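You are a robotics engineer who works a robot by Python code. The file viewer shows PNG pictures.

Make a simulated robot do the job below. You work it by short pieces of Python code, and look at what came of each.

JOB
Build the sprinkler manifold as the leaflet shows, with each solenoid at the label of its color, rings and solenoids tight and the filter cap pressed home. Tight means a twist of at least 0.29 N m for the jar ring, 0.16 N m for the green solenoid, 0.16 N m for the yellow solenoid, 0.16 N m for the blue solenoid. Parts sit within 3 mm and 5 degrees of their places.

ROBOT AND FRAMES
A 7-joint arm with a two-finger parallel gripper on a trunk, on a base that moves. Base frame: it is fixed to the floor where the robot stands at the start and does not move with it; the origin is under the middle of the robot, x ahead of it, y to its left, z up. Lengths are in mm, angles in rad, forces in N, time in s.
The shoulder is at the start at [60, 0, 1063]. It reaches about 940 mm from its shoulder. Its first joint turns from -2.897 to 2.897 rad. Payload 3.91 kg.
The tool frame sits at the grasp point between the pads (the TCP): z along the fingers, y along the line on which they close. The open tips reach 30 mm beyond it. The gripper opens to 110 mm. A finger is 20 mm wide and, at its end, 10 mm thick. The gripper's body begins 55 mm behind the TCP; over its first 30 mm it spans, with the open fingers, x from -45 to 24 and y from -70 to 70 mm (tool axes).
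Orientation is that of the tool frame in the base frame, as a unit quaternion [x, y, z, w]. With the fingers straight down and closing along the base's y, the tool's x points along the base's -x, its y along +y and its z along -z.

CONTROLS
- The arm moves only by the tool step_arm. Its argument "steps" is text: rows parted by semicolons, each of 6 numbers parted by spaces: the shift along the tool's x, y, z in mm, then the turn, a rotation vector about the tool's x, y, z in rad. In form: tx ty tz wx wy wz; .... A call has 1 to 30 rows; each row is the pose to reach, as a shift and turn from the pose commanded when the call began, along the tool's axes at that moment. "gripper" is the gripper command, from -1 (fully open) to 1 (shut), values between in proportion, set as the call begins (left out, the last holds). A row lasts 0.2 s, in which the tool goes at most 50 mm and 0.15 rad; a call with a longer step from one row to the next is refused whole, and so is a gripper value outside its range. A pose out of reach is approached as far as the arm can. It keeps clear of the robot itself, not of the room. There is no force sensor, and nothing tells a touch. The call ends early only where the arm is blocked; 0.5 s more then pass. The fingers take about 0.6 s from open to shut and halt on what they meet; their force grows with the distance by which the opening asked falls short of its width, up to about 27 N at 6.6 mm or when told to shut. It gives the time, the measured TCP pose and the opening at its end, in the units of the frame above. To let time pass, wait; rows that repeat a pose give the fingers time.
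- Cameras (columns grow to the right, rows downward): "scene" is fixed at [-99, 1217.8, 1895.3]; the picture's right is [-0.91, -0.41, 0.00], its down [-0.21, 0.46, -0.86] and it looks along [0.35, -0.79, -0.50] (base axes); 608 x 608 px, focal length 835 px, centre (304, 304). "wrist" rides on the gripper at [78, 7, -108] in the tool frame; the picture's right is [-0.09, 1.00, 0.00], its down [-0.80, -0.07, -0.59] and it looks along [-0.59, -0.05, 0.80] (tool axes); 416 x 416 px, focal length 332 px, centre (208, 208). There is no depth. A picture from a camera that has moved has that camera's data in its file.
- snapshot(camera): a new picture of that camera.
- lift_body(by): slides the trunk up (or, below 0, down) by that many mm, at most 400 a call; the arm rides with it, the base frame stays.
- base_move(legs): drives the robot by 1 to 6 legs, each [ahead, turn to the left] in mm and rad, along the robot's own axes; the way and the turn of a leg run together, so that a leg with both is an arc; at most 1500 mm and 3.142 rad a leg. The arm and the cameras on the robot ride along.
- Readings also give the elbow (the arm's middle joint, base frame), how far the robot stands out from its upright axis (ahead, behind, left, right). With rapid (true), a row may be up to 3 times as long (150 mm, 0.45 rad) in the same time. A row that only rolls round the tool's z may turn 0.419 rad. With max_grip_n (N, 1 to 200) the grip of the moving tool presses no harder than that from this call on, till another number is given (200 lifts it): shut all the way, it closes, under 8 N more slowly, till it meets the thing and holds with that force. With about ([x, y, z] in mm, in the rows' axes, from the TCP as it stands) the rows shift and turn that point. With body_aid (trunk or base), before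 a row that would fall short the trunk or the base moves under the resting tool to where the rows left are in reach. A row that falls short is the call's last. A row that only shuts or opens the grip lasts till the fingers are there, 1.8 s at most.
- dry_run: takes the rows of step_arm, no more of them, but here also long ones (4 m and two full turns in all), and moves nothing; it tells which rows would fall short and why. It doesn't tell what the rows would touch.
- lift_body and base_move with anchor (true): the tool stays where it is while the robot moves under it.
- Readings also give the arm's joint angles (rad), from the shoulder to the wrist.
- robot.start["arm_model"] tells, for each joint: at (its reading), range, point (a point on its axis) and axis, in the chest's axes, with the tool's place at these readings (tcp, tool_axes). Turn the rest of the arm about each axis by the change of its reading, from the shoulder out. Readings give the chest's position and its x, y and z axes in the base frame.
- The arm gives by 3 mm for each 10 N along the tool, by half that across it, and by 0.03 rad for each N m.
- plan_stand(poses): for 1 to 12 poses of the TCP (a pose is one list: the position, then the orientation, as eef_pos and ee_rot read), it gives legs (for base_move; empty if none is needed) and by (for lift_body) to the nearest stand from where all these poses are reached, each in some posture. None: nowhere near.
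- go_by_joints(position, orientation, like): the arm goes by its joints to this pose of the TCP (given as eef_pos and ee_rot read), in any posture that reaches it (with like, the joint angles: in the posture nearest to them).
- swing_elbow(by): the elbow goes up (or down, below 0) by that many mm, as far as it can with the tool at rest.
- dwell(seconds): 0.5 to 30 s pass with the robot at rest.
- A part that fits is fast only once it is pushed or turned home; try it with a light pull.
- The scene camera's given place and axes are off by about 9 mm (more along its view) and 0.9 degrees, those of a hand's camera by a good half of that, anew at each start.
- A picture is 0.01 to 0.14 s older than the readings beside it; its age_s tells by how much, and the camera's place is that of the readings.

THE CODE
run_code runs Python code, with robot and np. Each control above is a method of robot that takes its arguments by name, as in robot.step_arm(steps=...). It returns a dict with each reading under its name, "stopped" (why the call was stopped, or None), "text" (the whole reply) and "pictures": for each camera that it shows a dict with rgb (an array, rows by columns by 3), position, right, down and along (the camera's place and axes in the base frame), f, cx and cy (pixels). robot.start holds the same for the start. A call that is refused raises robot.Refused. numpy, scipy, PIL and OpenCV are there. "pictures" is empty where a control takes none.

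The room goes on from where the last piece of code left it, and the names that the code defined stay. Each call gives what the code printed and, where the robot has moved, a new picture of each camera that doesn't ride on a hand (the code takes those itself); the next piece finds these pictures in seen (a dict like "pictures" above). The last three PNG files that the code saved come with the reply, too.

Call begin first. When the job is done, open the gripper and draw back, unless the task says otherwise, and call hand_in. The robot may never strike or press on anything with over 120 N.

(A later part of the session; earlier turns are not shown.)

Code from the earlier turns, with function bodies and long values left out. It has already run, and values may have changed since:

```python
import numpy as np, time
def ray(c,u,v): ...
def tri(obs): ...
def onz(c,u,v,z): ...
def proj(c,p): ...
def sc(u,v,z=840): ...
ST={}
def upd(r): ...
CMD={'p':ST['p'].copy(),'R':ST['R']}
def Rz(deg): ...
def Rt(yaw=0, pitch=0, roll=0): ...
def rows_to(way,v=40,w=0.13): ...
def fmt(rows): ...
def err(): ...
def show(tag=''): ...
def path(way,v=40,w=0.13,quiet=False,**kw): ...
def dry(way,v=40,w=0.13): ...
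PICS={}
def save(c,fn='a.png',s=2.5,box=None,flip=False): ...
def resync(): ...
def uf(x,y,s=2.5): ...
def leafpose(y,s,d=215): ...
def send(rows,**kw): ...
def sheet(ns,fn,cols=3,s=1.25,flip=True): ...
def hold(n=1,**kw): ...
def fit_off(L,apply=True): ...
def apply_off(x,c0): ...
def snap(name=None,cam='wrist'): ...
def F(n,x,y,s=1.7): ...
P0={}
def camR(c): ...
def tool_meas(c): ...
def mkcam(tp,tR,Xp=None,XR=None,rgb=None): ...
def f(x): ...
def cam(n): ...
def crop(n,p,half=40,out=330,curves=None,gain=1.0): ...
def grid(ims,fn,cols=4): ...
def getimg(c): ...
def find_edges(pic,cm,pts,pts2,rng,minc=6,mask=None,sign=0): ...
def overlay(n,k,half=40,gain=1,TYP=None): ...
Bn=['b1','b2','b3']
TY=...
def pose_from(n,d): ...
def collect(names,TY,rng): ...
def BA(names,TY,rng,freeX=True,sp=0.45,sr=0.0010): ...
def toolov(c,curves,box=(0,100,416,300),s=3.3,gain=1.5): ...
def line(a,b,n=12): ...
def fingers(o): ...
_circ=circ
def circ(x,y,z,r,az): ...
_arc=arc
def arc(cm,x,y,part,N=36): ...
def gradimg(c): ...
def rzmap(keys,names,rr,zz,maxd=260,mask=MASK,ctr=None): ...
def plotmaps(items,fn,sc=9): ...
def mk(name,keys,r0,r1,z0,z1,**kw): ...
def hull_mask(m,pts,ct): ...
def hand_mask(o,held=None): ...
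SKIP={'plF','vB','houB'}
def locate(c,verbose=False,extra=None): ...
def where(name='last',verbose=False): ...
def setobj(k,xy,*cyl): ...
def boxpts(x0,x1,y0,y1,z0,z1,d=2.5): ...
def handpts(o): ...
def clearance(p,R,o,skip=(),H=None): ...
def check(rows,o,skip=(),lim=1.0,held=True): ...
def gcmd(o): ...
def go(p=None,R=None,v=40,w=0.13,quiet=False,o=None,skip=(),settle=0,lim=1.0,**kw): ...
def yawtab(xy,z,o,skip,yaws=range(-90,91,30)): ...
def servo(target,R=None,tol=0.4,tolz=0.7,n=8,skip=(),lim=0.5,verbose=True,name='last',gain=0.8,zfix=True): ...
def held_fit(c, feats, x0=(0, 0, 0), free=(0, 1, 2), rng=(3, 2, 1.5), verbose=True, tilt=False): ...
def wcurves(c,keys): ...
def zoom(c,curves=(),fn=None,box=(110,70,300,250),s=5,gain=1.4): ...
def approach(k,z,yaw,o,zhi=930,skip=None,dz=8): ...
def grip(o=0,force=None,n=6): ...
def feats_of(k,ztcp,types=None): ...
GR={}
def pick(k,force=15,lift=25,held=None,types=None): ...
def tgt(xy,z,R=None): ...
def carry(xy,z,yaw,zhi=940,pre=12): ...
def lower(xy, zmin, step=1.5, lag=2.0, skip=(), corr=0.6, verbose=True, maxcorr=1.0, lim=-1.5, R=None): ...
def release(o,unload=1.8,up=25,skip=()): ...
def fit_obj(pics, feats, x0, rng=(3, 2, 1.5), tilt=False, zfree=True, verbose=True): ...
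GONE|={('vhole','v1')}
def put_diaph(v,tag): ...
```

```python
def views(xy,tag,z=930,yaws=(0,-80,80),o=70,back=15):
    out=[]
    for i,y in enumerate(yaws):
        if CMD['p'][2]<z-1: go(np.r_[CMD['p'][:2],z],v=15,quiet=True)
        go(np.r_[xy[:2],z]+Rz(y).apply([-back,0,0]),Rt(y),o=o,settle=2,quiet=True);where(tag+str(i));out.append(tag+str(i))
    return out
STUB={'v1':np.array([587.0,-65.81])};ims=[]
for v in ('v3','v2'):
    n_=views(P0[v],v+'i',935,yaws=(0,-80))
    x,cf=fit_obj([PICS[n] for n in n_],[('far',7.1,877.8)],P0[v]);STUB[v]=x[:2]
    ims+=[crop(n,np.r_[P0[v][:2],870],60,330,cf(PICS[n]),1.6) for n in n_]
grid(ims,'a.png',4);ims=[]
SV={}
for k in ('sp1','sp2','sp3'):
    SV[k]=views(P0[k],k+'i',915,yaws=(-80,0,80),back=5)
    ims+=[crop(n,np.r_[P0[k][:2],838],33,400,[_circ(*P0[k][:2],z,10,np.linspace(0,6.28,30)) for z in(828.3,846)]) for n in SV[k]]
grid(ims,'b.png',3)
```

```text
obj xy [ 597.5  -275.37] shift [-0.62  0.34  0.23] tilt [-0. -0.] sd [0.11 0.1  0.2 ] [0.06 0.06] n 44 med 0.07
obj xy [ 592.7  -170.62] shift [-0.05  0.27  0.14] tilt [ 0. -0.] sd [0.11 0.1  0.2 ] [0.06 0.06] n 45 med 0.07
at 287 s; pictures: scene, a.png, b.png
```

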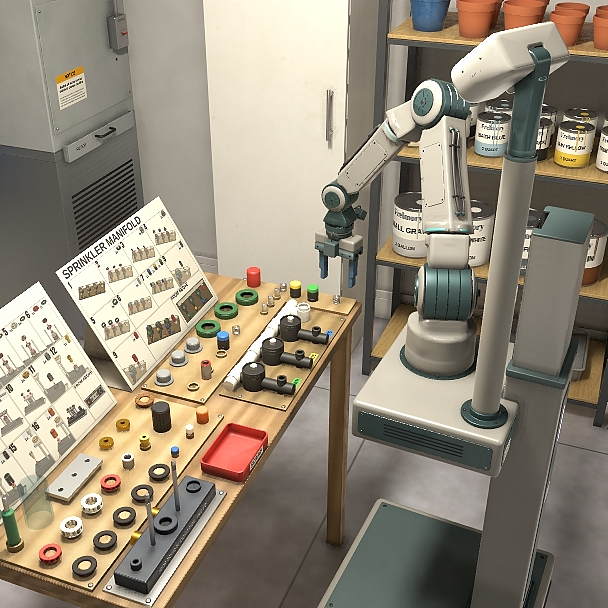

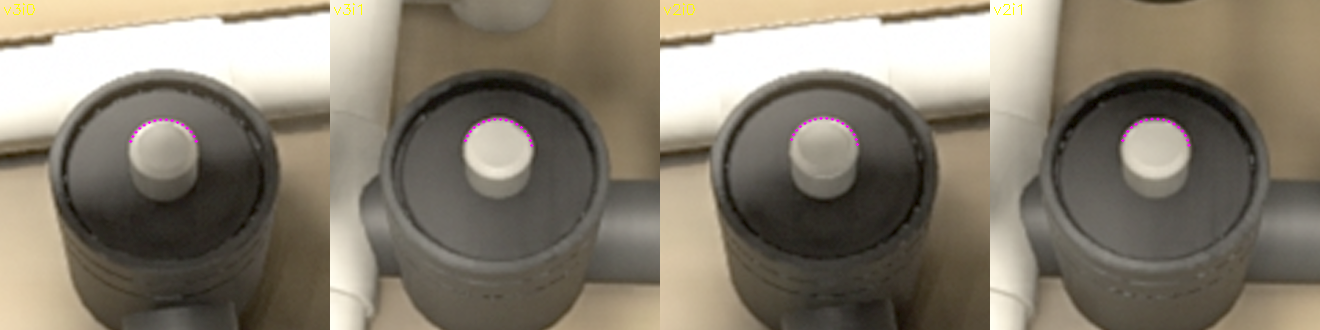

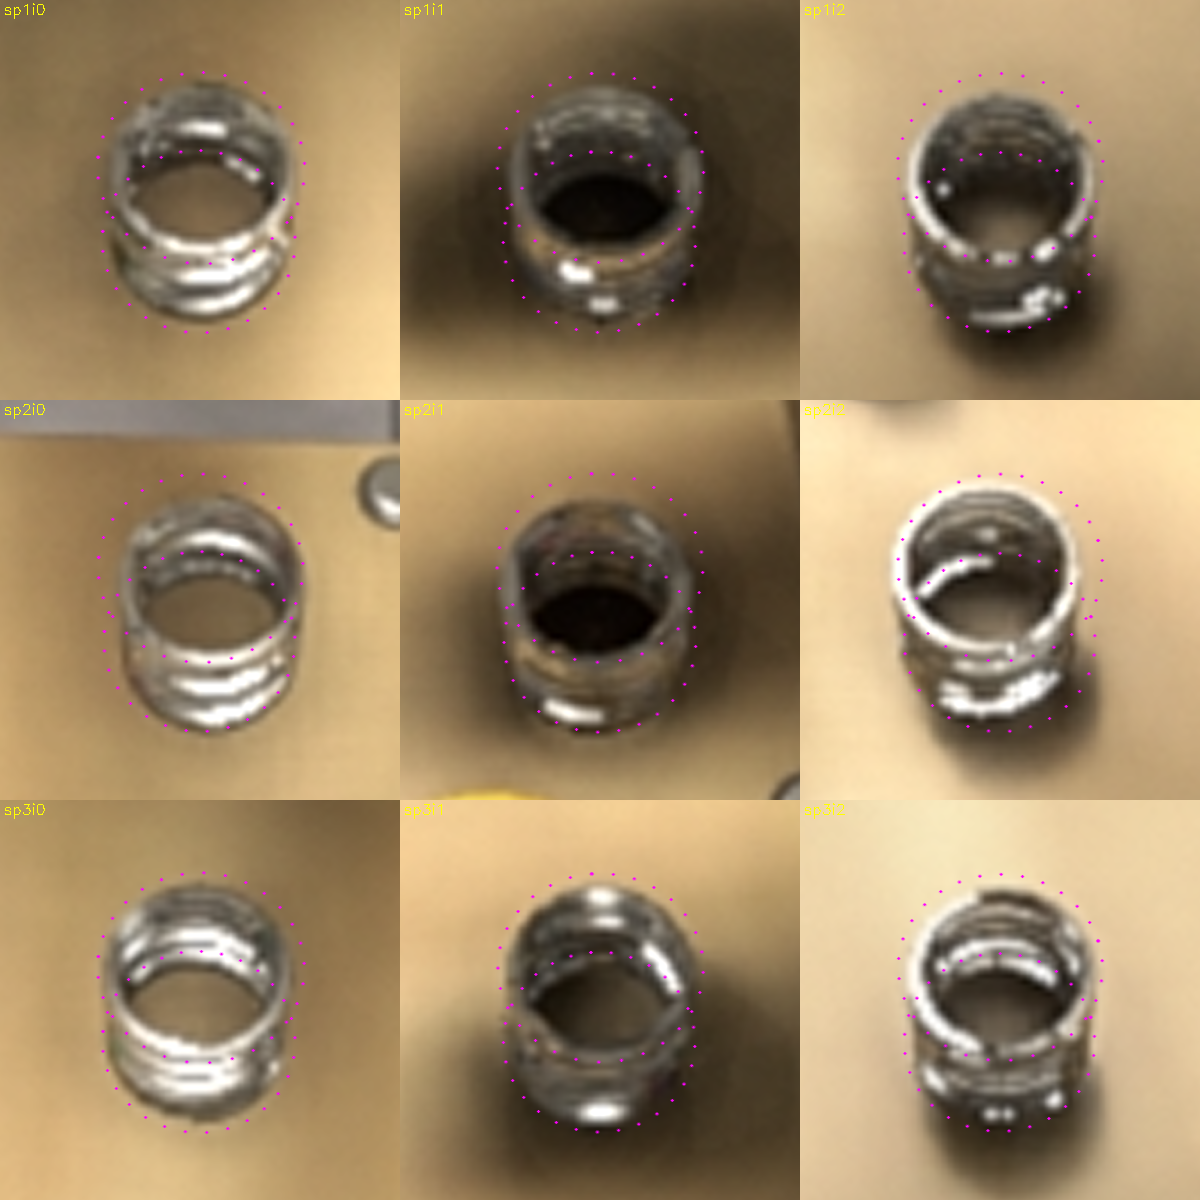

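```python
__arc=_arc
def _arc(cm,x,y,part,N=36):
    if part=='side':
        a0=np.arctan2(y-cm['position'][1],x-cm['position'][0]);t=np.array([-.2,-.1,0,.1,.2]);return np.r_[a0+np.pi/2+0.1+t,a0-np.pi/2-0.1+t]
    return __arc(cm,x,y,part,N)
SPF=[('far',9.2,844),('near',9.2,829.3),('side',9.2,833),('side',9.2,837),('side',9.2,841)]
P0['sp2'][:2]+=[-1.3,0.3];ims=[]
for k in ('sp1','sp2','sp3'):
    x,cf=fit_obj([PICS[n] for n in SV[k]],SPF,P0[k],rng=(2,1.5,1.5));P0[k][:2]=x[:2];setobj(k,P0[k],(9.5,846))
    ims+=[crop(n,np.r_[P0[k][:2],838],30,330,cf(PICS[n])) for n in SV[k]]
grid(ims,'a.png',3)
rr=np.arange(5,12,.25);zz=np.arange(824,852,.25)
plotmaps([(k,rzmap([k],SV[k],rr,zz,mask=hand_mask(70)),rr,zz) for k in SV],'b.png',sc=24)
```

```text
obj xy [ 720.37 -231.85] shift [ 0.28 -0.46 -0.5 ] tilt [ 0. -0.] sd [0.06 0.06 0.16] [0.06 0.06] n 224 med 0.41
obj xy [ 706.89 -464.66] shift [0.09 0.17 0.19] tilt [-0. -0.] sd [0.05 0.06 0.17] [0.06 0.06] n 220 med 0.35
obj xy [ 558.86 -463.78] shift [ 0.44  0.03 -0.36] tilt [0.01 0.01] sd [0.05 0.06 0.15] [0.06 0.06] n 225 med 0.34
at 287 s; pictures: a.png, b.png
```

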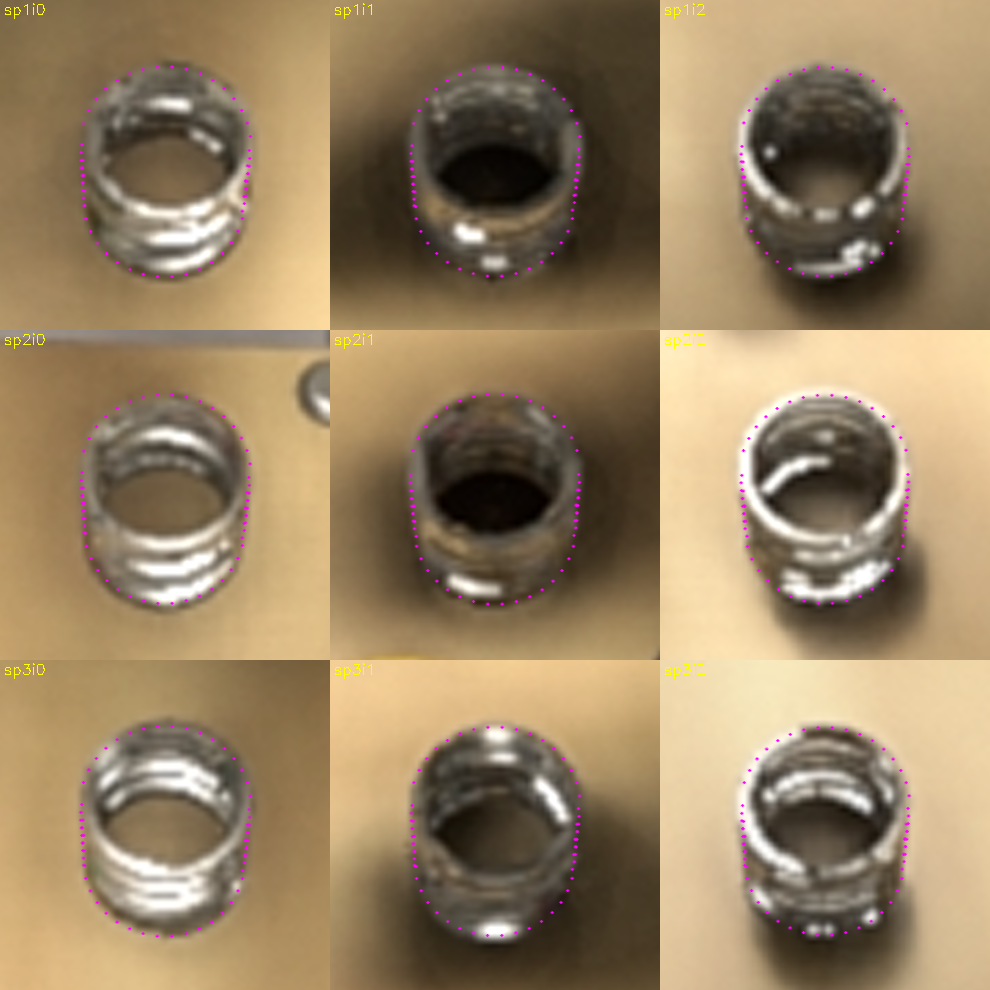

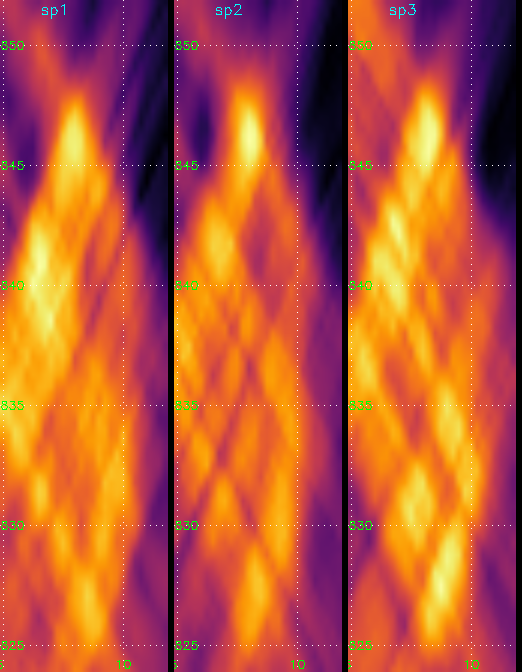

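```python
for k in ('sp1','sp2','sp3'):
    pass
TY['spF']=(['sp1','sp2','sp3'],'far',9.2,843.8);TY['spN']=(['sp1','sp2','sp3'],'near',9.2,829.1);SKIP|={'spF','spN'}
approach('sp1',863.3,0,32)
pick('sp1',12,held=[(9.7,828,846)])
```

```text
servo it 0 true [ 720.38 -232.56  885.45] err [ 0.01 -0.72 -0.85] rot [-0.15  0.09  0.22] true-cmd [ 0.01 -0.72 -0.85] n 78 sd [0.11 0.09 0.15]
servo it 1 true [ 720.41 -231.81  870.74] err [ 0.04  0.03 -0.56] rot [-0.17  0.12  0.2 ] true-cmd [ 0.03 -0.87 -0.74] n 69 sd [0.1  0.09 0.14]
cl 5.1 board t=294.1 p [ 721.7 -233.1  863.9] e [ 1.32 -2.15  0.41] rot [-0.22  0.06  0.35] open 31.4 q [ 0.25  0.7   0.32  1.87 -0.36  0.63  0.28]
servo it 2 true [ 720.41 -231.91  863.19] err [ 0.04 -0.06 -0.11] rot [ 0.1  -0.1   0.03] true-cmd [ 0.25 -1.06 -0.26] n 63 sd [0.11 0.09 0.14]
opening 17.9
grasp at [ 720.5  -232.06  863.68] off [0.13 0.21 0.  ]
held shift [0.11 0.08 0.  ] tilt [-0. -0.] sd [0.08 0.14 0.05] n [17, 19] med 0.20
cl 16.0 board t=299.5 p [ 720.3 -231.6  889.8] e [ 0.13 -0.76  1.36] rot [-0.19 -0.04  0.04] open 17.9 q [ 0.27  0.65  0.35  1.87 -0.33  0.68  0.26]
held shift [ 0.52 -1.21 -0.  ] tilt [0. 0.] sd [0.09 0.12 0.05] n [18, 21] med 0.32
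at 300 s; pictures: scene, a.png
```

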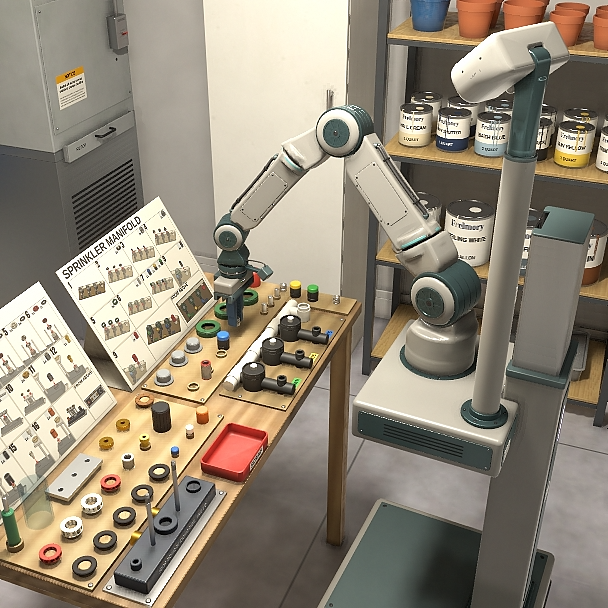

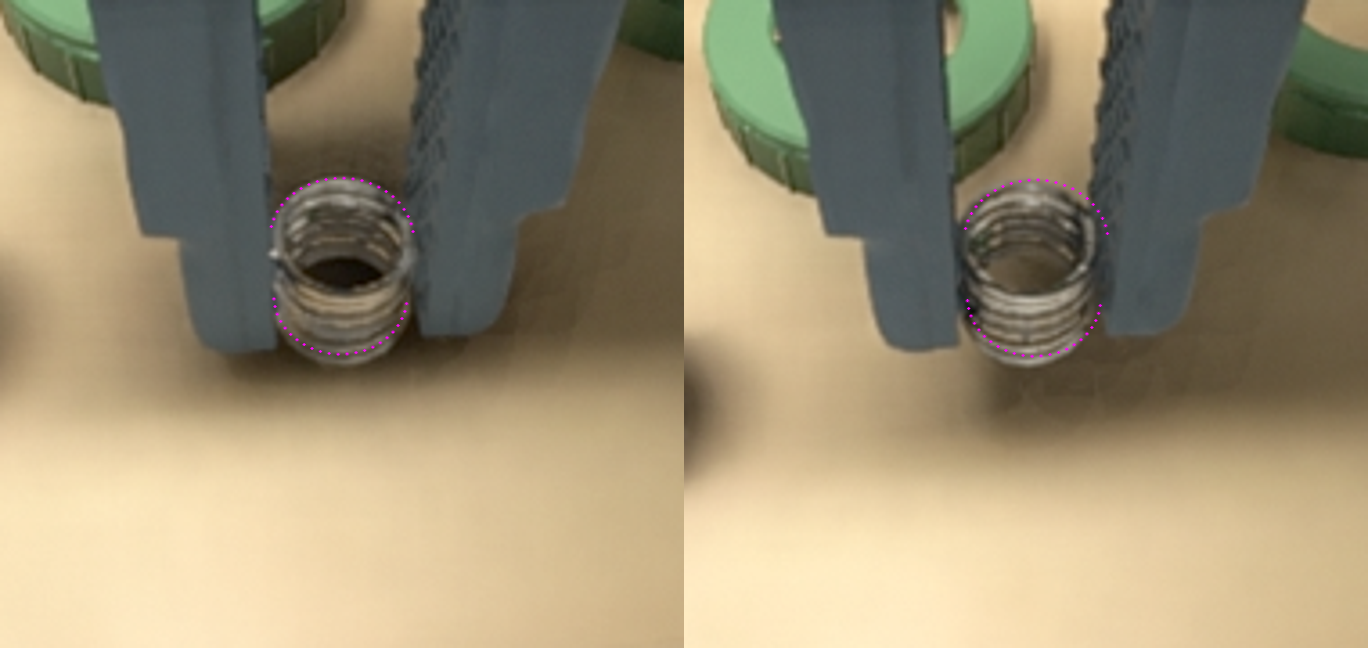

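```python
GR['x']=np.array([0.15,0,0,0,0])
zs=GR['z']+39.7
carry(STUB['v1'],zs+13,0)
a=zoom(PICS['last'],s=3.5,gain=1.6)
p,l=lower(STUB['v1'],zs-2.5,step=1.2,lag=1.8,skip={'v1','D1'})
print('seat err',p[2]-zs)
grid([a,zoom(PICS['last'],s=3.5,gain=1.6)],'a.png',2)
```

```text
servo it 2 true [587.39 -65.41 928.19] err [ 0.24  0.4  -0.19] rot [ 0.09 -0.06 -0.  ] true-cmd [ 0.03 -0.63 -0.93] n 59 sd [0.1  0.1  0.22]
servo it 5 true [587.5  -65.6  917.09] err [0.35 0.21 0.71] rot [ 0.14 -0.07 -0.02] true-cmd [ 0.43 -1.3  -0.44] n 55 sd [0.1  0.09 0.22]
  z 916.62 lag 0.75 xyerr [0.04 0.2 ] cmdxy [-0.29  1.36] rot [ 0.22 -0.14 -0.01] o 17.4
  z 915.55 lag 0.88 xyerr [0.18 0.12] cmdxy [-0.32  1.24] rot [ 0.21 -0.16 -0.04] o 17.4
  z 914.64 lag 1.17 xyerr [0.22 0.26] cmdxy [-0.43  1.17] rot [ 0.22 -0.1  -0.05] o 17.4
  z 914.00 lag 1.72 xyerr [-0.37  0.06] cmdxy [-0.56  1.01] rot [ 0.17 -0.19  0.01] o 17.3
  z 911.16 lag 0.08 xyerr [-0.69 -0.07] cmdxy [-0.34  0.98] rot [ 0.14 -0.13  0.  ] o 17.2
  z 910.29 lag 0.41 xyerr [ 0.06 -0.  ] cmdxy [0.08 1.02] rot [ 0.11 -0.17 -0.01] o 17.2
  z 908.84 lag 0.16 xyerr [0.05 0.08] cmdxy [0.04 1.02] rot [ 0.08 -0.16 -0.01] o 17.2
  z 907.60 lag 0.12 xyerr [0.07 0.13] cmdxy [0.02 0.98] rot [ 0.11 -0.1  -0.01] o 17.2
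  z 906.32 lag 0.04 xyerr [ 0.47 -0.85] cmdxy [-0.03  0.9 ] rot [ 0.11 -0.16 -0.04] o 17.2
  z 904.83 lag -0.24 xyerr [0.03 0.22] cmdxy [-0.31  1.41] rot [ 0.09 -0.15 -0.07] o 17.2
  z 904.39 lag 0.52 xyerr [0.06 0.28] cmdxy [-0.33  1.28] rot [ 0.1  -0.14 -0.07] o 17.2
  z 904.25 lag 1.57 xyerr [0.12 0.6 ] cmdxy [-0.36  1.11] rot [ 0.12 -0.16 -0.08] o 17.3
  z 904.26 lag 2.78 xyerr [0.18 0.59] cmdxy [-0.43  0.75] rot [ 0.22 -0.06  0.  ] o 17.3
seat err 0.8752553055496719
at 316 s; pictures: scene, a.png
```

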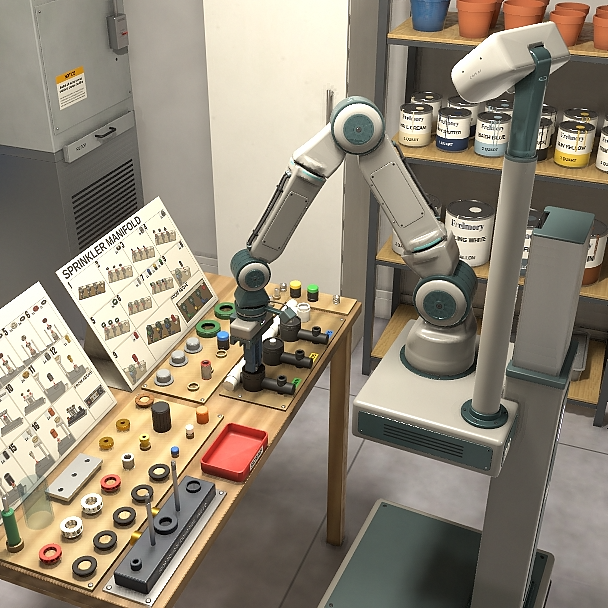

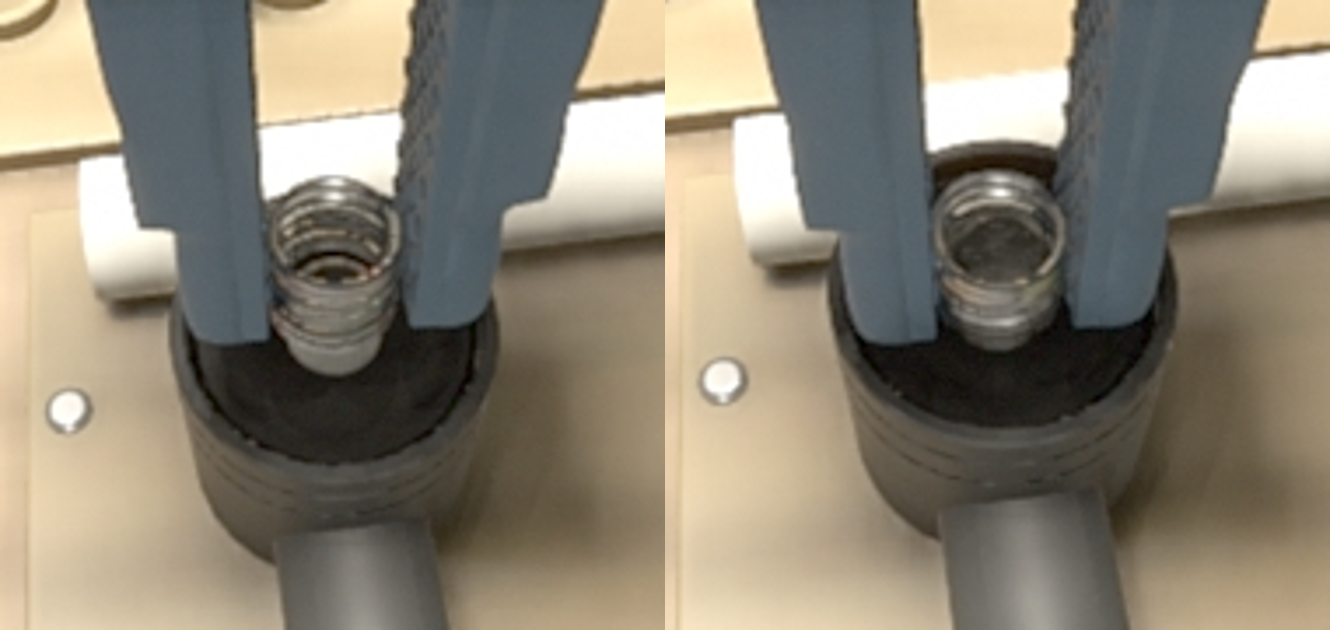

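```python
release(26,unload=2.2,up=30);setobj('S1',STUB['v1'],(9.5,886))
def spring_check(v):
    n_=views(P0[v],v+'i',940,yaws=(0,-80))
    x,cf=fit_obj([PICS[n] for n in n_],[(a,r,z+40.3) for a,r,z in SPF],STUB[v],rng=(2,1.5))
    return [crop(n,np.r_[P0[v][:2],875],55,550,cf(PICS[n]),1.5) for n in n_]
grid(spring_check('v1'),'a.png',2)
```

```text
released, opening 26.1
obj xy [586.86 -65.49] shift [-0.14  0.32  1.56] tilt [-0.01  0.  ] sd [0.06 0.07 0.18] [0.06 0.06] n 144 med 0.33
at 324 s; pictures: scene, a.png
```

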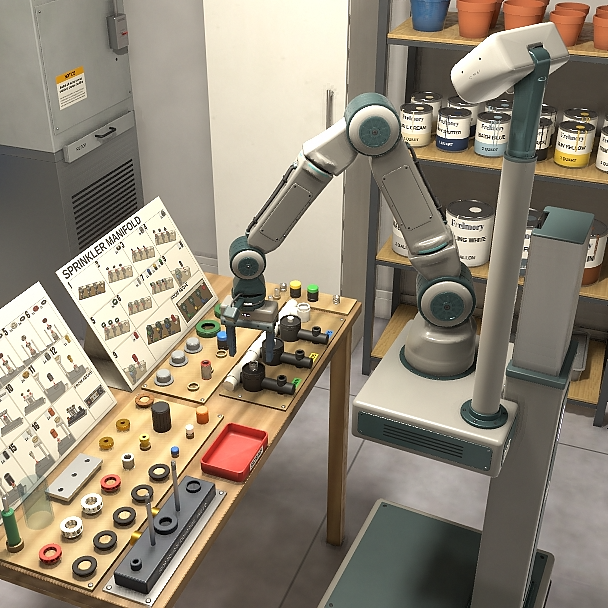

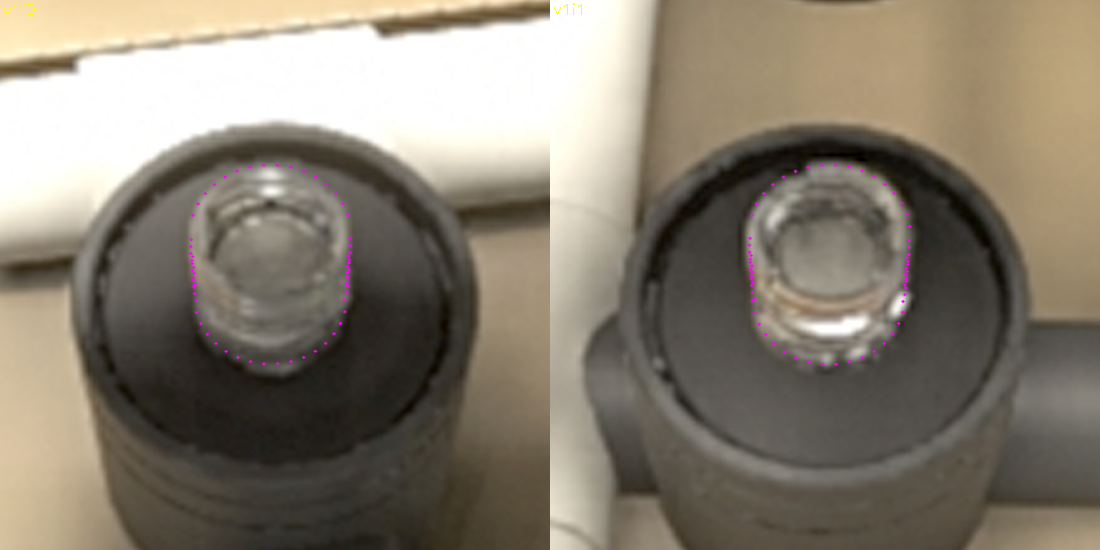

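```python
def pick_spring(k,yaw):
    approach(k,863.3,yaw,30)
    pick(k,12,held=[(9.7,828,846)])
    p,R=PICS['g0']['bp'],PICS['g0']['bR'];o=R.inv().apply(np.r_[P0[k][:2],p[2]]-p);GR['x']=np.array([o[0],0,0,0,0])
def put_spring(v,tag):
    zs=GR['z']+40.5
    carry(STUB[v],zs+12,0)
    a=zoom(PICS['last'],s=3.5,gain=1.6)
    p,l=lower(STUB[v],zs-2.5,step=1.2,lag=2.2,skip={v,'D'+v[1]})
    print('seat err',p[2]-zs)
    grid([a,zoom(PICS['last'],s=3.5,gain=1.6)],'b.png',2)
    if abs(p[2]-zs)<1:
        release(26,unload=2.2,up=30);setobj(tag,STUB[v],(9.5,887));return True
print(yawtab(P0['sp2'],863,30,{'sp2'},range(-70,-10,10)))
pick_spring('sp2',-45)
assert 16.5<ST['open']<19
print(put_spring('v2','S2'))
```

```text
-70:0yel -60:5board -50:5board -40:5board -30:5board -20:1p3
servo it 0 true [ 707.06 -465.38  886.85] err [ 0.17 -0.72  0.55] rot [-0.13  0.    0.15] true-cmd [ 0.17 -0.72  0.55] n 79 sd [0.07 0.07 0.13]
servo it 2 true [ 707.22 -465.18  870.96] err [ 0.33 -0.52 -0.34] rot [-0.1   0.05  0.13] true-cmd [ 1.08 -1.72  0.09] n 68 sd [0.06 0.07 0.13]
cl 4.5 board t=330.5 p [ 707.3 -465.2  863.1] e [ 1.16 -1.74  0.22] rot [-0.29 -0.01  0.24] open 29.5 q [ 0.55  0.75  0.14  1.71 -0.16  0.69  0.44]
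servo it 2 true [ 707.35 -464.81  863.61] err [ 0.46 -0.15  0.31] rot [ 0.27  0.33 -0.32] true-cmd [ 1.4  -1.38  0.64] n 64 sd [0.06 0.06 0.12]
opening 18.4
grasp at [ 707.36 -464.65  863.62] off [ 0.32 -0.34  0.  ]
held shift [-0.82 -0.13  0.01] tilt [ 0. -0.] sd [0.09 0.13 0.05] n [18, 21] med 0.33
cl 10.6 yel t=335.7 p [ 706.3 -465.   889. ] e [ 0.35 -1.57  1.03] rot [-0.32  0.19 -0.2 ] open 18.4 q [ 0.56  0.71  0.15  1.71 -0.14  0.74  0.44]
held shift [ 0.06 -0.34  0.  ] tilt [ 0. -0.] sd [0.09 0.15 0.05] n [19, 19] med 0.26
servo it 2 true [ 592.75 -170.39  927.91] err [-0.27  0.23 -0.21] rot [-0.1   0.06  0.06] true-cmd [-0.17 -1.53 -0.76] n 84 sd [0.1  0.08 0.16]
servo it 4 true [ 592.91 -170.36  916.6 ] err [-0.11  0.27  0.48] rot [-0.13  0.03  0.04] true-cmd [-0.09 -1.45  0.46] n 82 sd [0.1  0.08 0.17]
  z 915.65 lag 0.26 xyerr [-0.22  0.17] cmdxy [0.03 1.57] rot [-0.11  0.    0.03] o 18.4
  z 914.27 lag 0.08 xyerr [ 0.36 -0.63] cmdxy [0.17 1.46] rot [-0.1  -0.01  0.06] o 18.4
  z 912.56 lag -0.43 xyerr [ 0.77 -0.46] cmdxy [-0.05  1.84] rot [-0.04  0.03  0.04] o 18.4
  z 911.42 lag -0.37 xyerr [0.11 0.66] cmdxy [-0.52  2.12] rot [-0.14  0.06  0.08] o 18.4
  z 910.05 lag -0.54 xyerr [ 0.78 -0.36] cmdxy [-0.58  1.72] rot [-0.04  0.04 -0.03] o 18.4
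  z 908.23 lag -1.16 xyerr [0.64 0.73] cmdxy [-1.05  1.94] rot [-0.11  0.01  0.03] o 18.4
  z 907.65 lag -0.54 xyerr [-0.83  0.13] cmdxy [-1.43  1.5 ] rot [-0.08  0.04  0.07] o 18.4
  z 906.28 lag -0.71 xyerr [-0.43  0.26] cmdxy [-0.93  1.42] rot [-0.06  0.05  0.02] o 18.4
  z 905.62 lag -0.17 xyerr [-0.42 -0.57] cmdxy [-0.68  1.27] rot [-0.02  0.    0.02] o 18.4
  z 903.39 lag -1.21 xyerr [ 0.09 -0.26] cmdxy [-0.43  1.61] rot [-0.07  0.02  0.1 ] o 18.4
  z 903.48 lag 0.09 xyerr [-0.23 -0.07] cmdxy [-0.48  1.76] rot [-0.15 -0.09  0.01] o 18.4
  z 903.40 lag 1.21 xyerr [-0.2  -0.06] cmdxy [-0.34  1.81] rot [-0.13 -0.08  0.03] o 18.4
  z 903.22 lag 2.23 xyerr [-0.17 -0.03] cmdxy [-0.22  1.84] rot [-0.13 -0.09  0.09] o 18.4
seat err -0.8986978037739846
released, opening 26.5
True
at 356 s; pictures: scene, a.png, b.png
```

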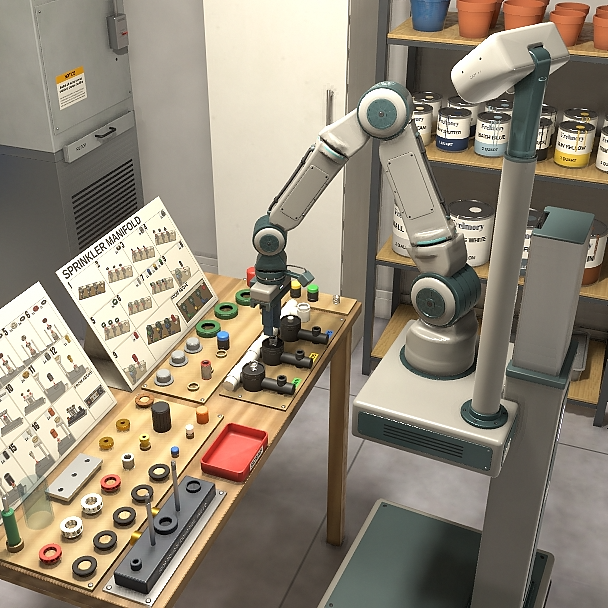

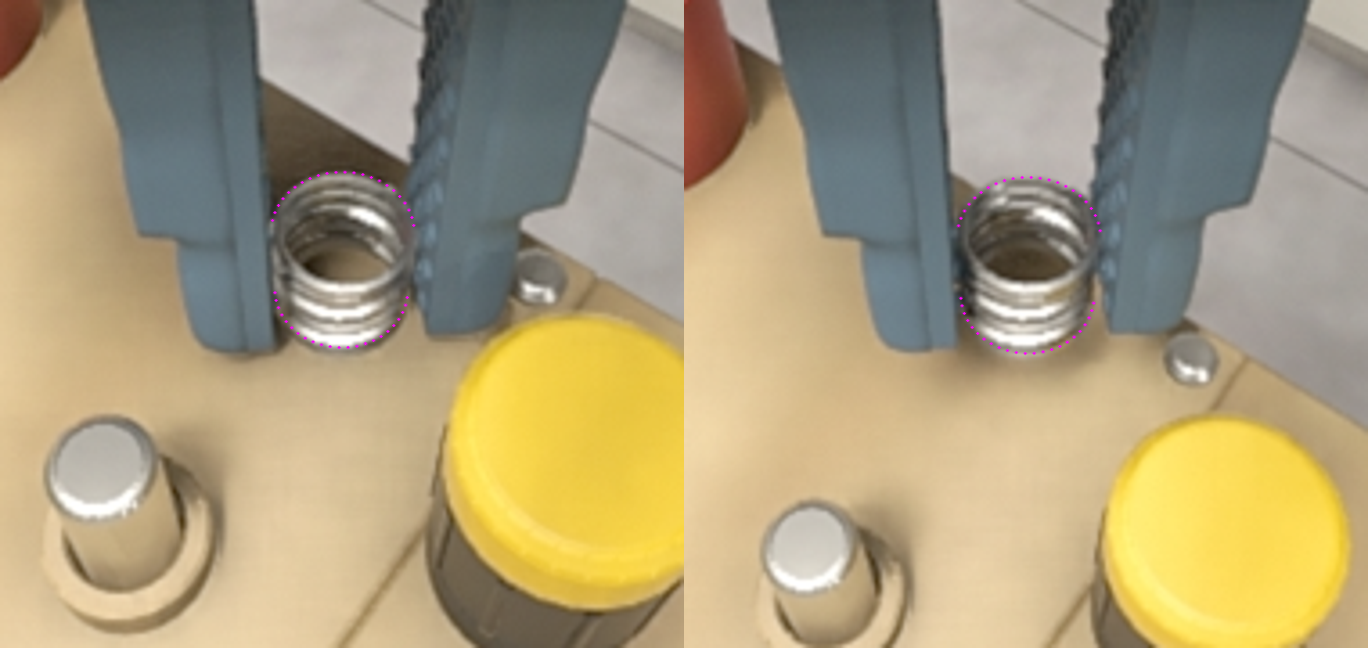

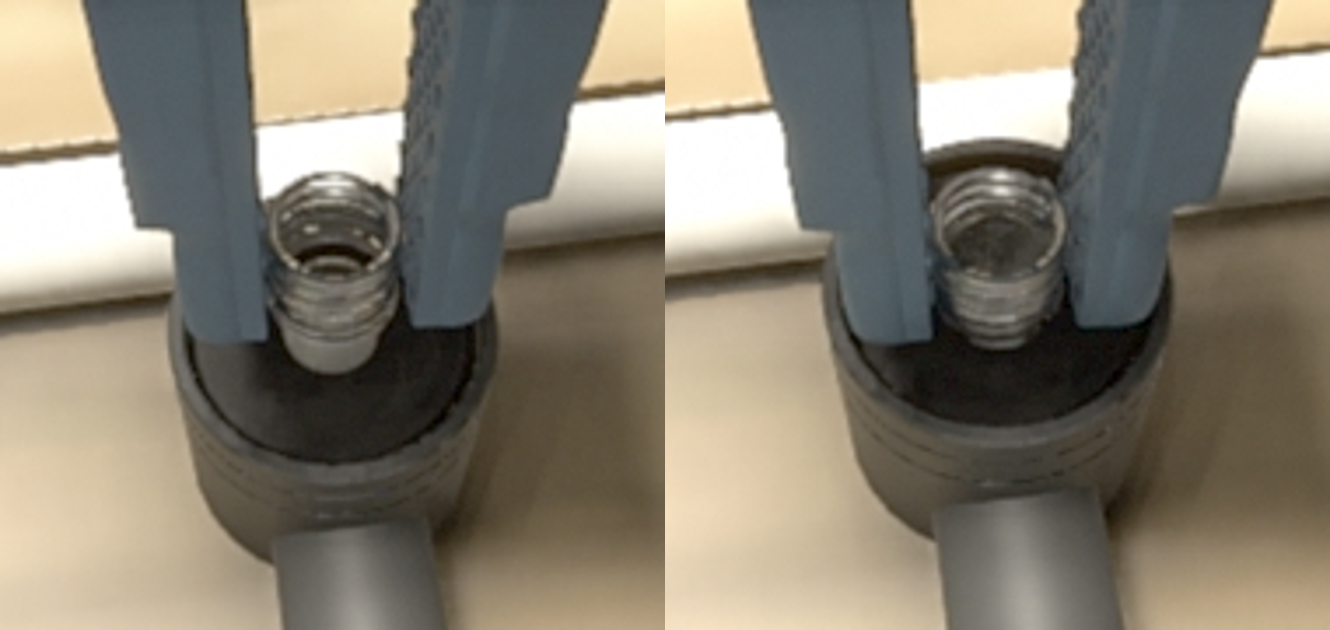

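```python
pick_spring('sp3',30)
assert 16.5<ST['open']<19
ok=put_spring('v3','S3');print(ok)
if ok: grid(spring_check('v3')+spring_check('v2'),'c.png',2)
```

```text
servo it 2 true [ 559.6  -463.86  886.15] err [ 0.74 -0.08 -0.15] rot [ 0.08 -0.02 -0.13] true-cmd [ 2.07 -1.21  0.47] n 9 sd [0.28 0.27 0.38]
servo it 1 true [ 559.01 -463.5   870.82] err [ 0.15  0.28 -0.48] rot [ 0.07  0.05 -0.16] true-cmd [ 1.11 -1.56 -0.09] n 10 sd [0.3  0.3  0.37]
cl 3.6 sp3 t=362.5 p [ 557.6 -463.7  864.4] e [-0.3  -1.76  1.5 ] rot [ 0.11  0.03 -0.09] open 30.3 q [ 0.92  0.57  0.36  2.17 -0.43  0.47 -0.76]
servo it 1 true [ 558.85 -463.46  863.21] err [-0.02  0.33 -0.09] rot [ 0.08  0.05 -0.12] true-cmd [ 0.18 -1.4   0.46] n 9 sd [0.3  0.26 0.36]
opening 17.1
grasp at [ 558.83 -463.98  862.81] off [-0.13  0.15 -0.  ]
held shift [-0.46 -0.26  0.  ] tilt [-0. -0.] sd [0.1  0.18 0.05] n [16, 13] med 0.23
cl 15.4 board t=367.1 p [ 557.4 -464.2  888.3] e [-1.27 -2.15  0.56] rot [-0.12 -0.13  0.03] open 17.1 q [ 0.95  0.51  0.4   2.17 -0.39  0.53 -0.8 ]
held shift [ 0.26  0.16 -0.  ] tilt [0. 0.] sd [0.09 0.16 0.05] n [14, 18] med 0.26
servo it 1 true [ 597.26 -275.34  927.51] err [-0.11  0.03  0.2 ] rot [-0.14  0.03  0.2 ] true-cmd [ 0.27 -0.89  0.18] n 116 sd [0.09 0.08 0.13]
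servo it 8 true [ 597.78 -275.49  915.53] err [ 0.41 -0.12  0.22] rot [ 0.08  0.23 -0.01] true-cmd [ 0.67 -1.37  0.85] n 112 sd [0.08 0.08 0.13]
  z 914.17 lag -0.11 xyerr [ 0.58 -0.29] cmdxy [-0.51  1.33] rot [-0.09  0.16  0.11] o 17.1
  z 912.93 lag -0.15 xyerr [-0.61  0.15] cmdxy [-0.86  1.5 ] rot [-0.07  0.09  0.13] o 17.1
  z 911.52 lag -0.35 xyerr [0.44 0.66] cmdxy [-0.49  1.41] rot [-0.08  0.18  0.14] o 17.1
  z 910.26 lag -0.42 xyerr [ 0.01 -0.81] cmdxy [-0.76  1.02] rot [-0.1   0.17  0.12] o 17.1
  z 909.06 lag -0.42 xyerr [-0.26  0.44] cmdxy [-0.76  1.5 ] rot [-0.1   0.22  0.1 ] o 17.1
  z 907.86 lag -0.42 xyerr [ 0.14 -0.37] cmdxy [-0.6   1.24] rot [-0.05  0.19  0.15] o 17.1
  z 906.24 lag -0.84 xyerr [ 0.41 -0.33] cmdxy [-0.69  1.46] rot [-0.09  0.21  0.1 ] o 17.1
  z 905.44 lag -0.44 xyerr [-0.15  0.53] cmdxy [-0.93  1.66] rot [-0.14  0.17  0.15] o 17.1
  z 904.61 lag -0.07 xyerr [-0.24  0.5 ] cmdxy [-0.84  1.34] rot [-0.09  0.16  0.16] o 17.1
  z 903.40 lag -0.08 xyerr [ 0.58 -0.34] cmdxy [-0.7   1.04] rot [-0.11  0.17  0.11] o 17.1
  z 903.33 lag 1.05 xyerr [ 0.53 -0.34] cmdxy [-1.04  1.24] rot [-0.13  0.08  0.11] o 17.1
  z 903.37 lag 2.29 xyerr [ 0.34 -0.3 ] cmdxy [-1.36  1.45] rot [-0.19 -0.06  0.11] o 17.1
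seat err 0.05704679002337798
released, opening 26.1
True
obj xy [ 597.44 -275.52] shift [-0.06 -0.15 -0.32] tilt [0. 0.] sd [0.07 0.07 0.19] [0.06 0.06] n 144 med 0.34
obj xy [ 592.47 -170.59] shift [-0.23  0.04  1.85] tilt [-0. -0.] sd [0.07 0.08 0.19] [0.06 0.06] n 140 med 0.35
at 397 s; pictures: scene, a.png, b.png, c.png
```

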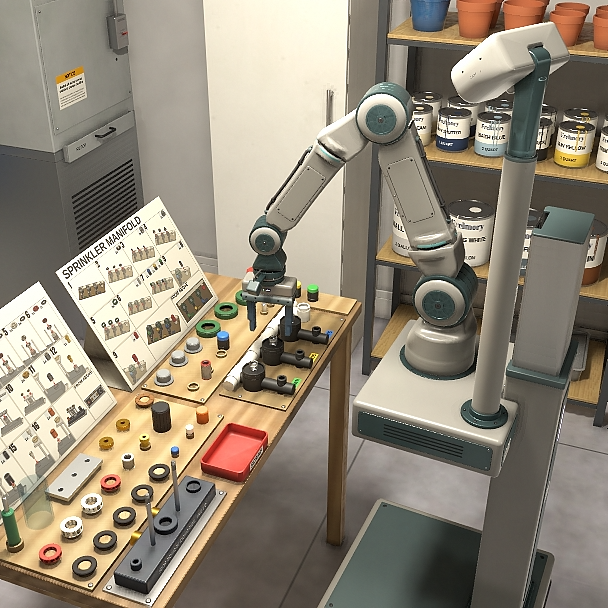

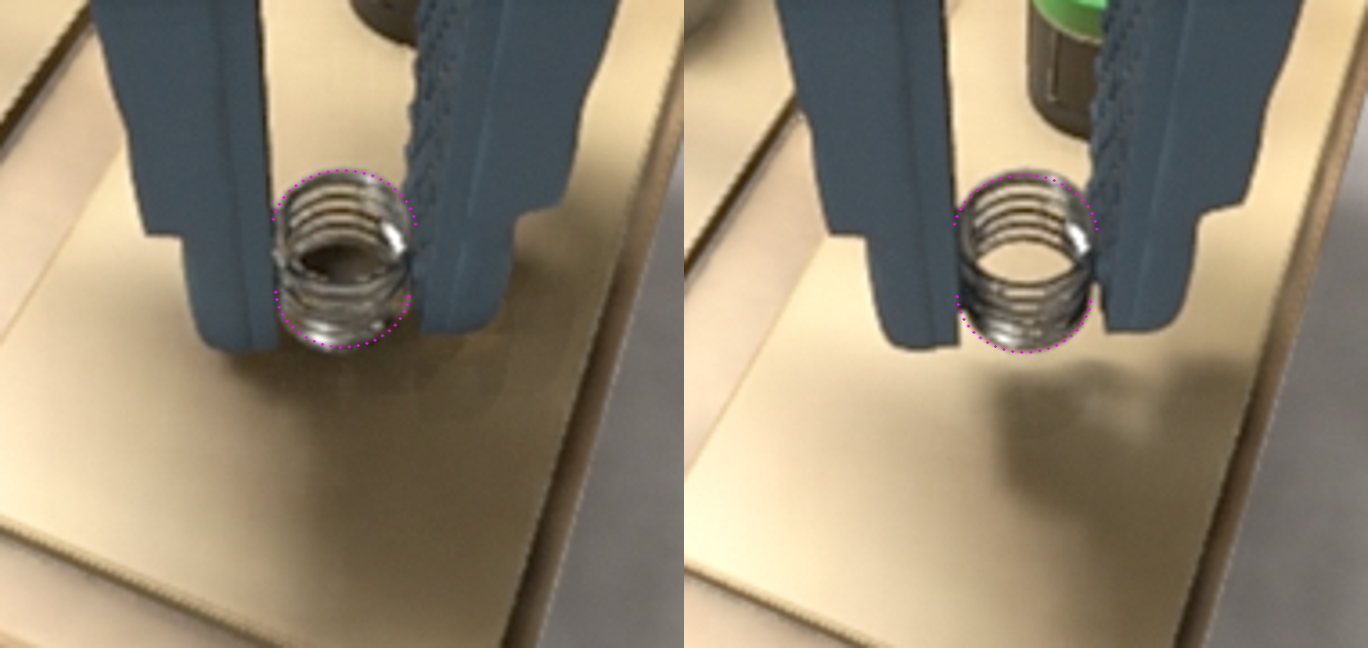

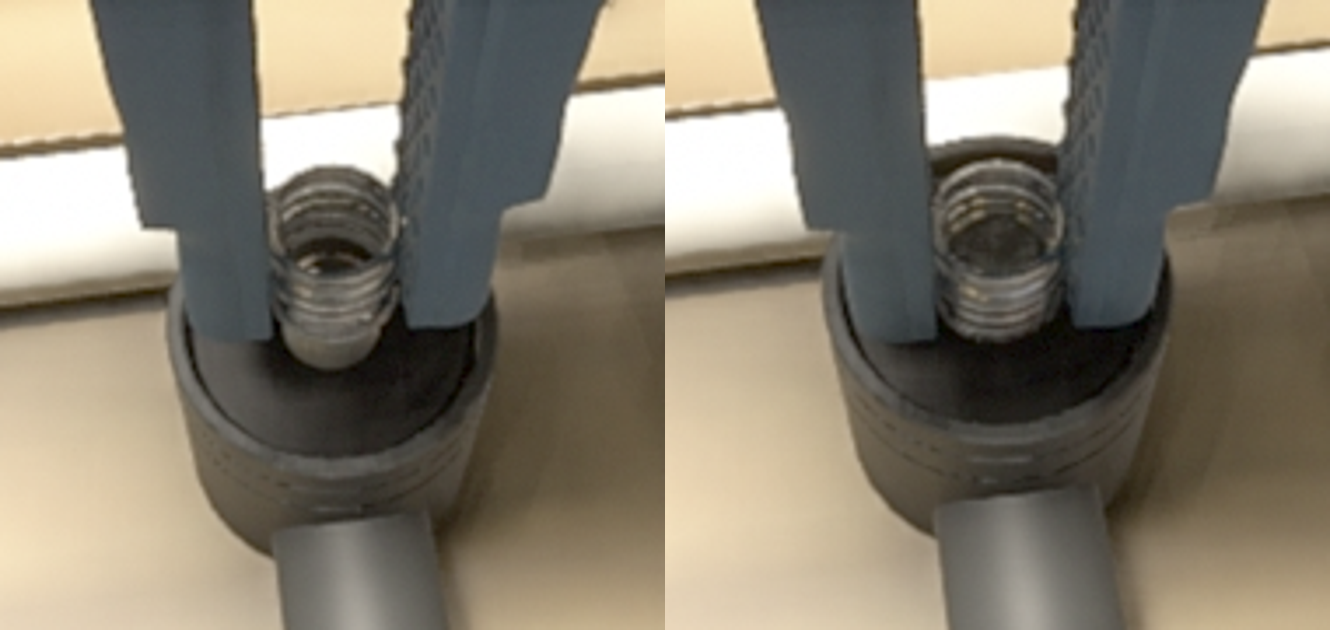

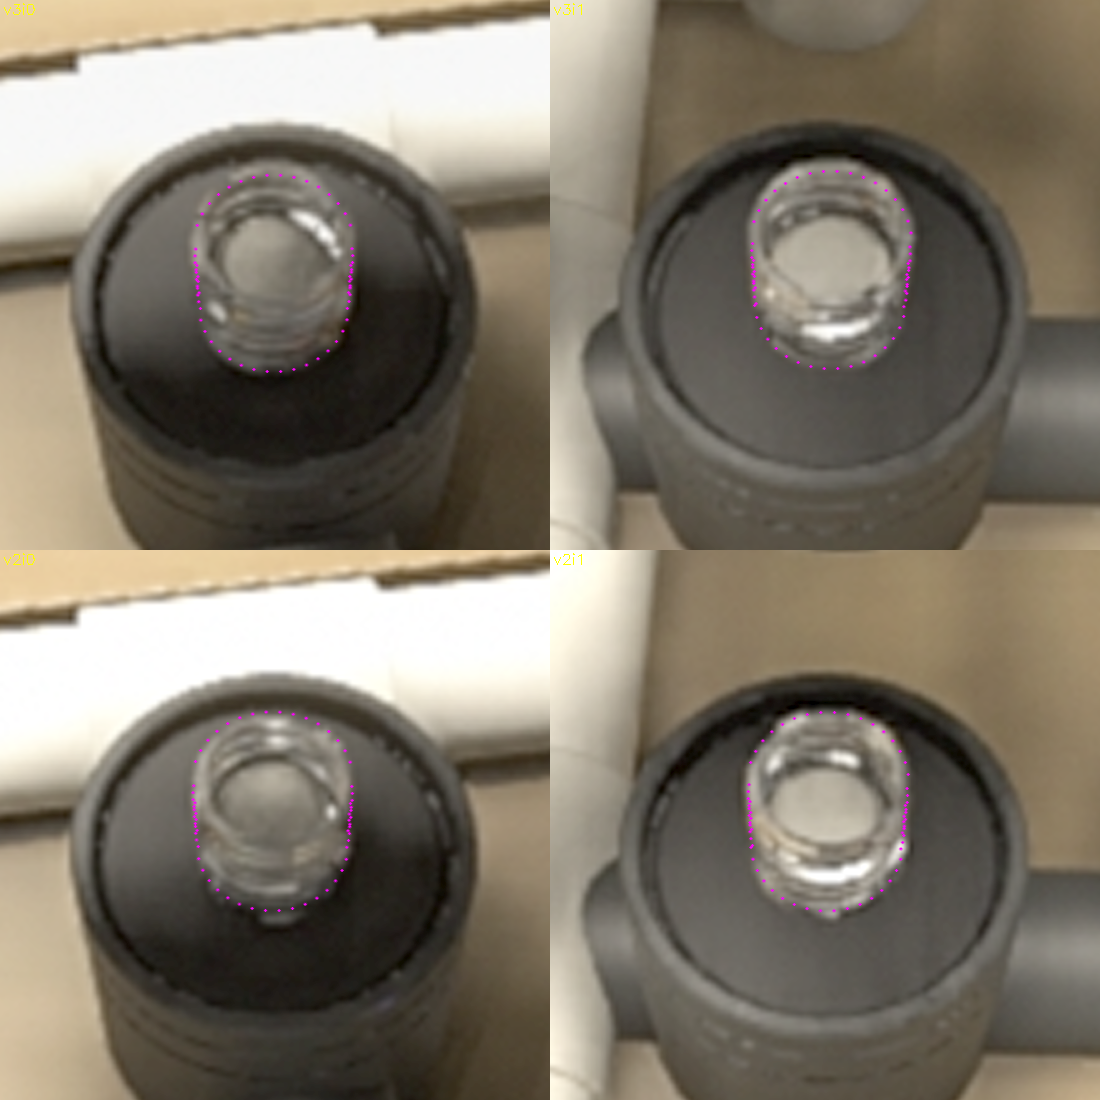

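```python
BV={}
for k in Bn: BV[k]=views(P0[k],k+'i',920,yaws=(-60,0,60),back=15)
allb=sum(BV.values(),[])
rr=np.arange(8,25,.2);zz=np.arange(824,856,.2)
plotmaps([('bonnet',rzmap(Bn,allb,rr,zz,mask=hand_mask(70),maxd=230),rr,zz)],'b.png',sc=25)
ims=[]
for k in Bn:
    ims+=[overlay(n,k,55) for n in BV[k]]
grid(ims,'a.png',3)
```

```text
at 421 s; pictures: scene, b.png, a.png
```

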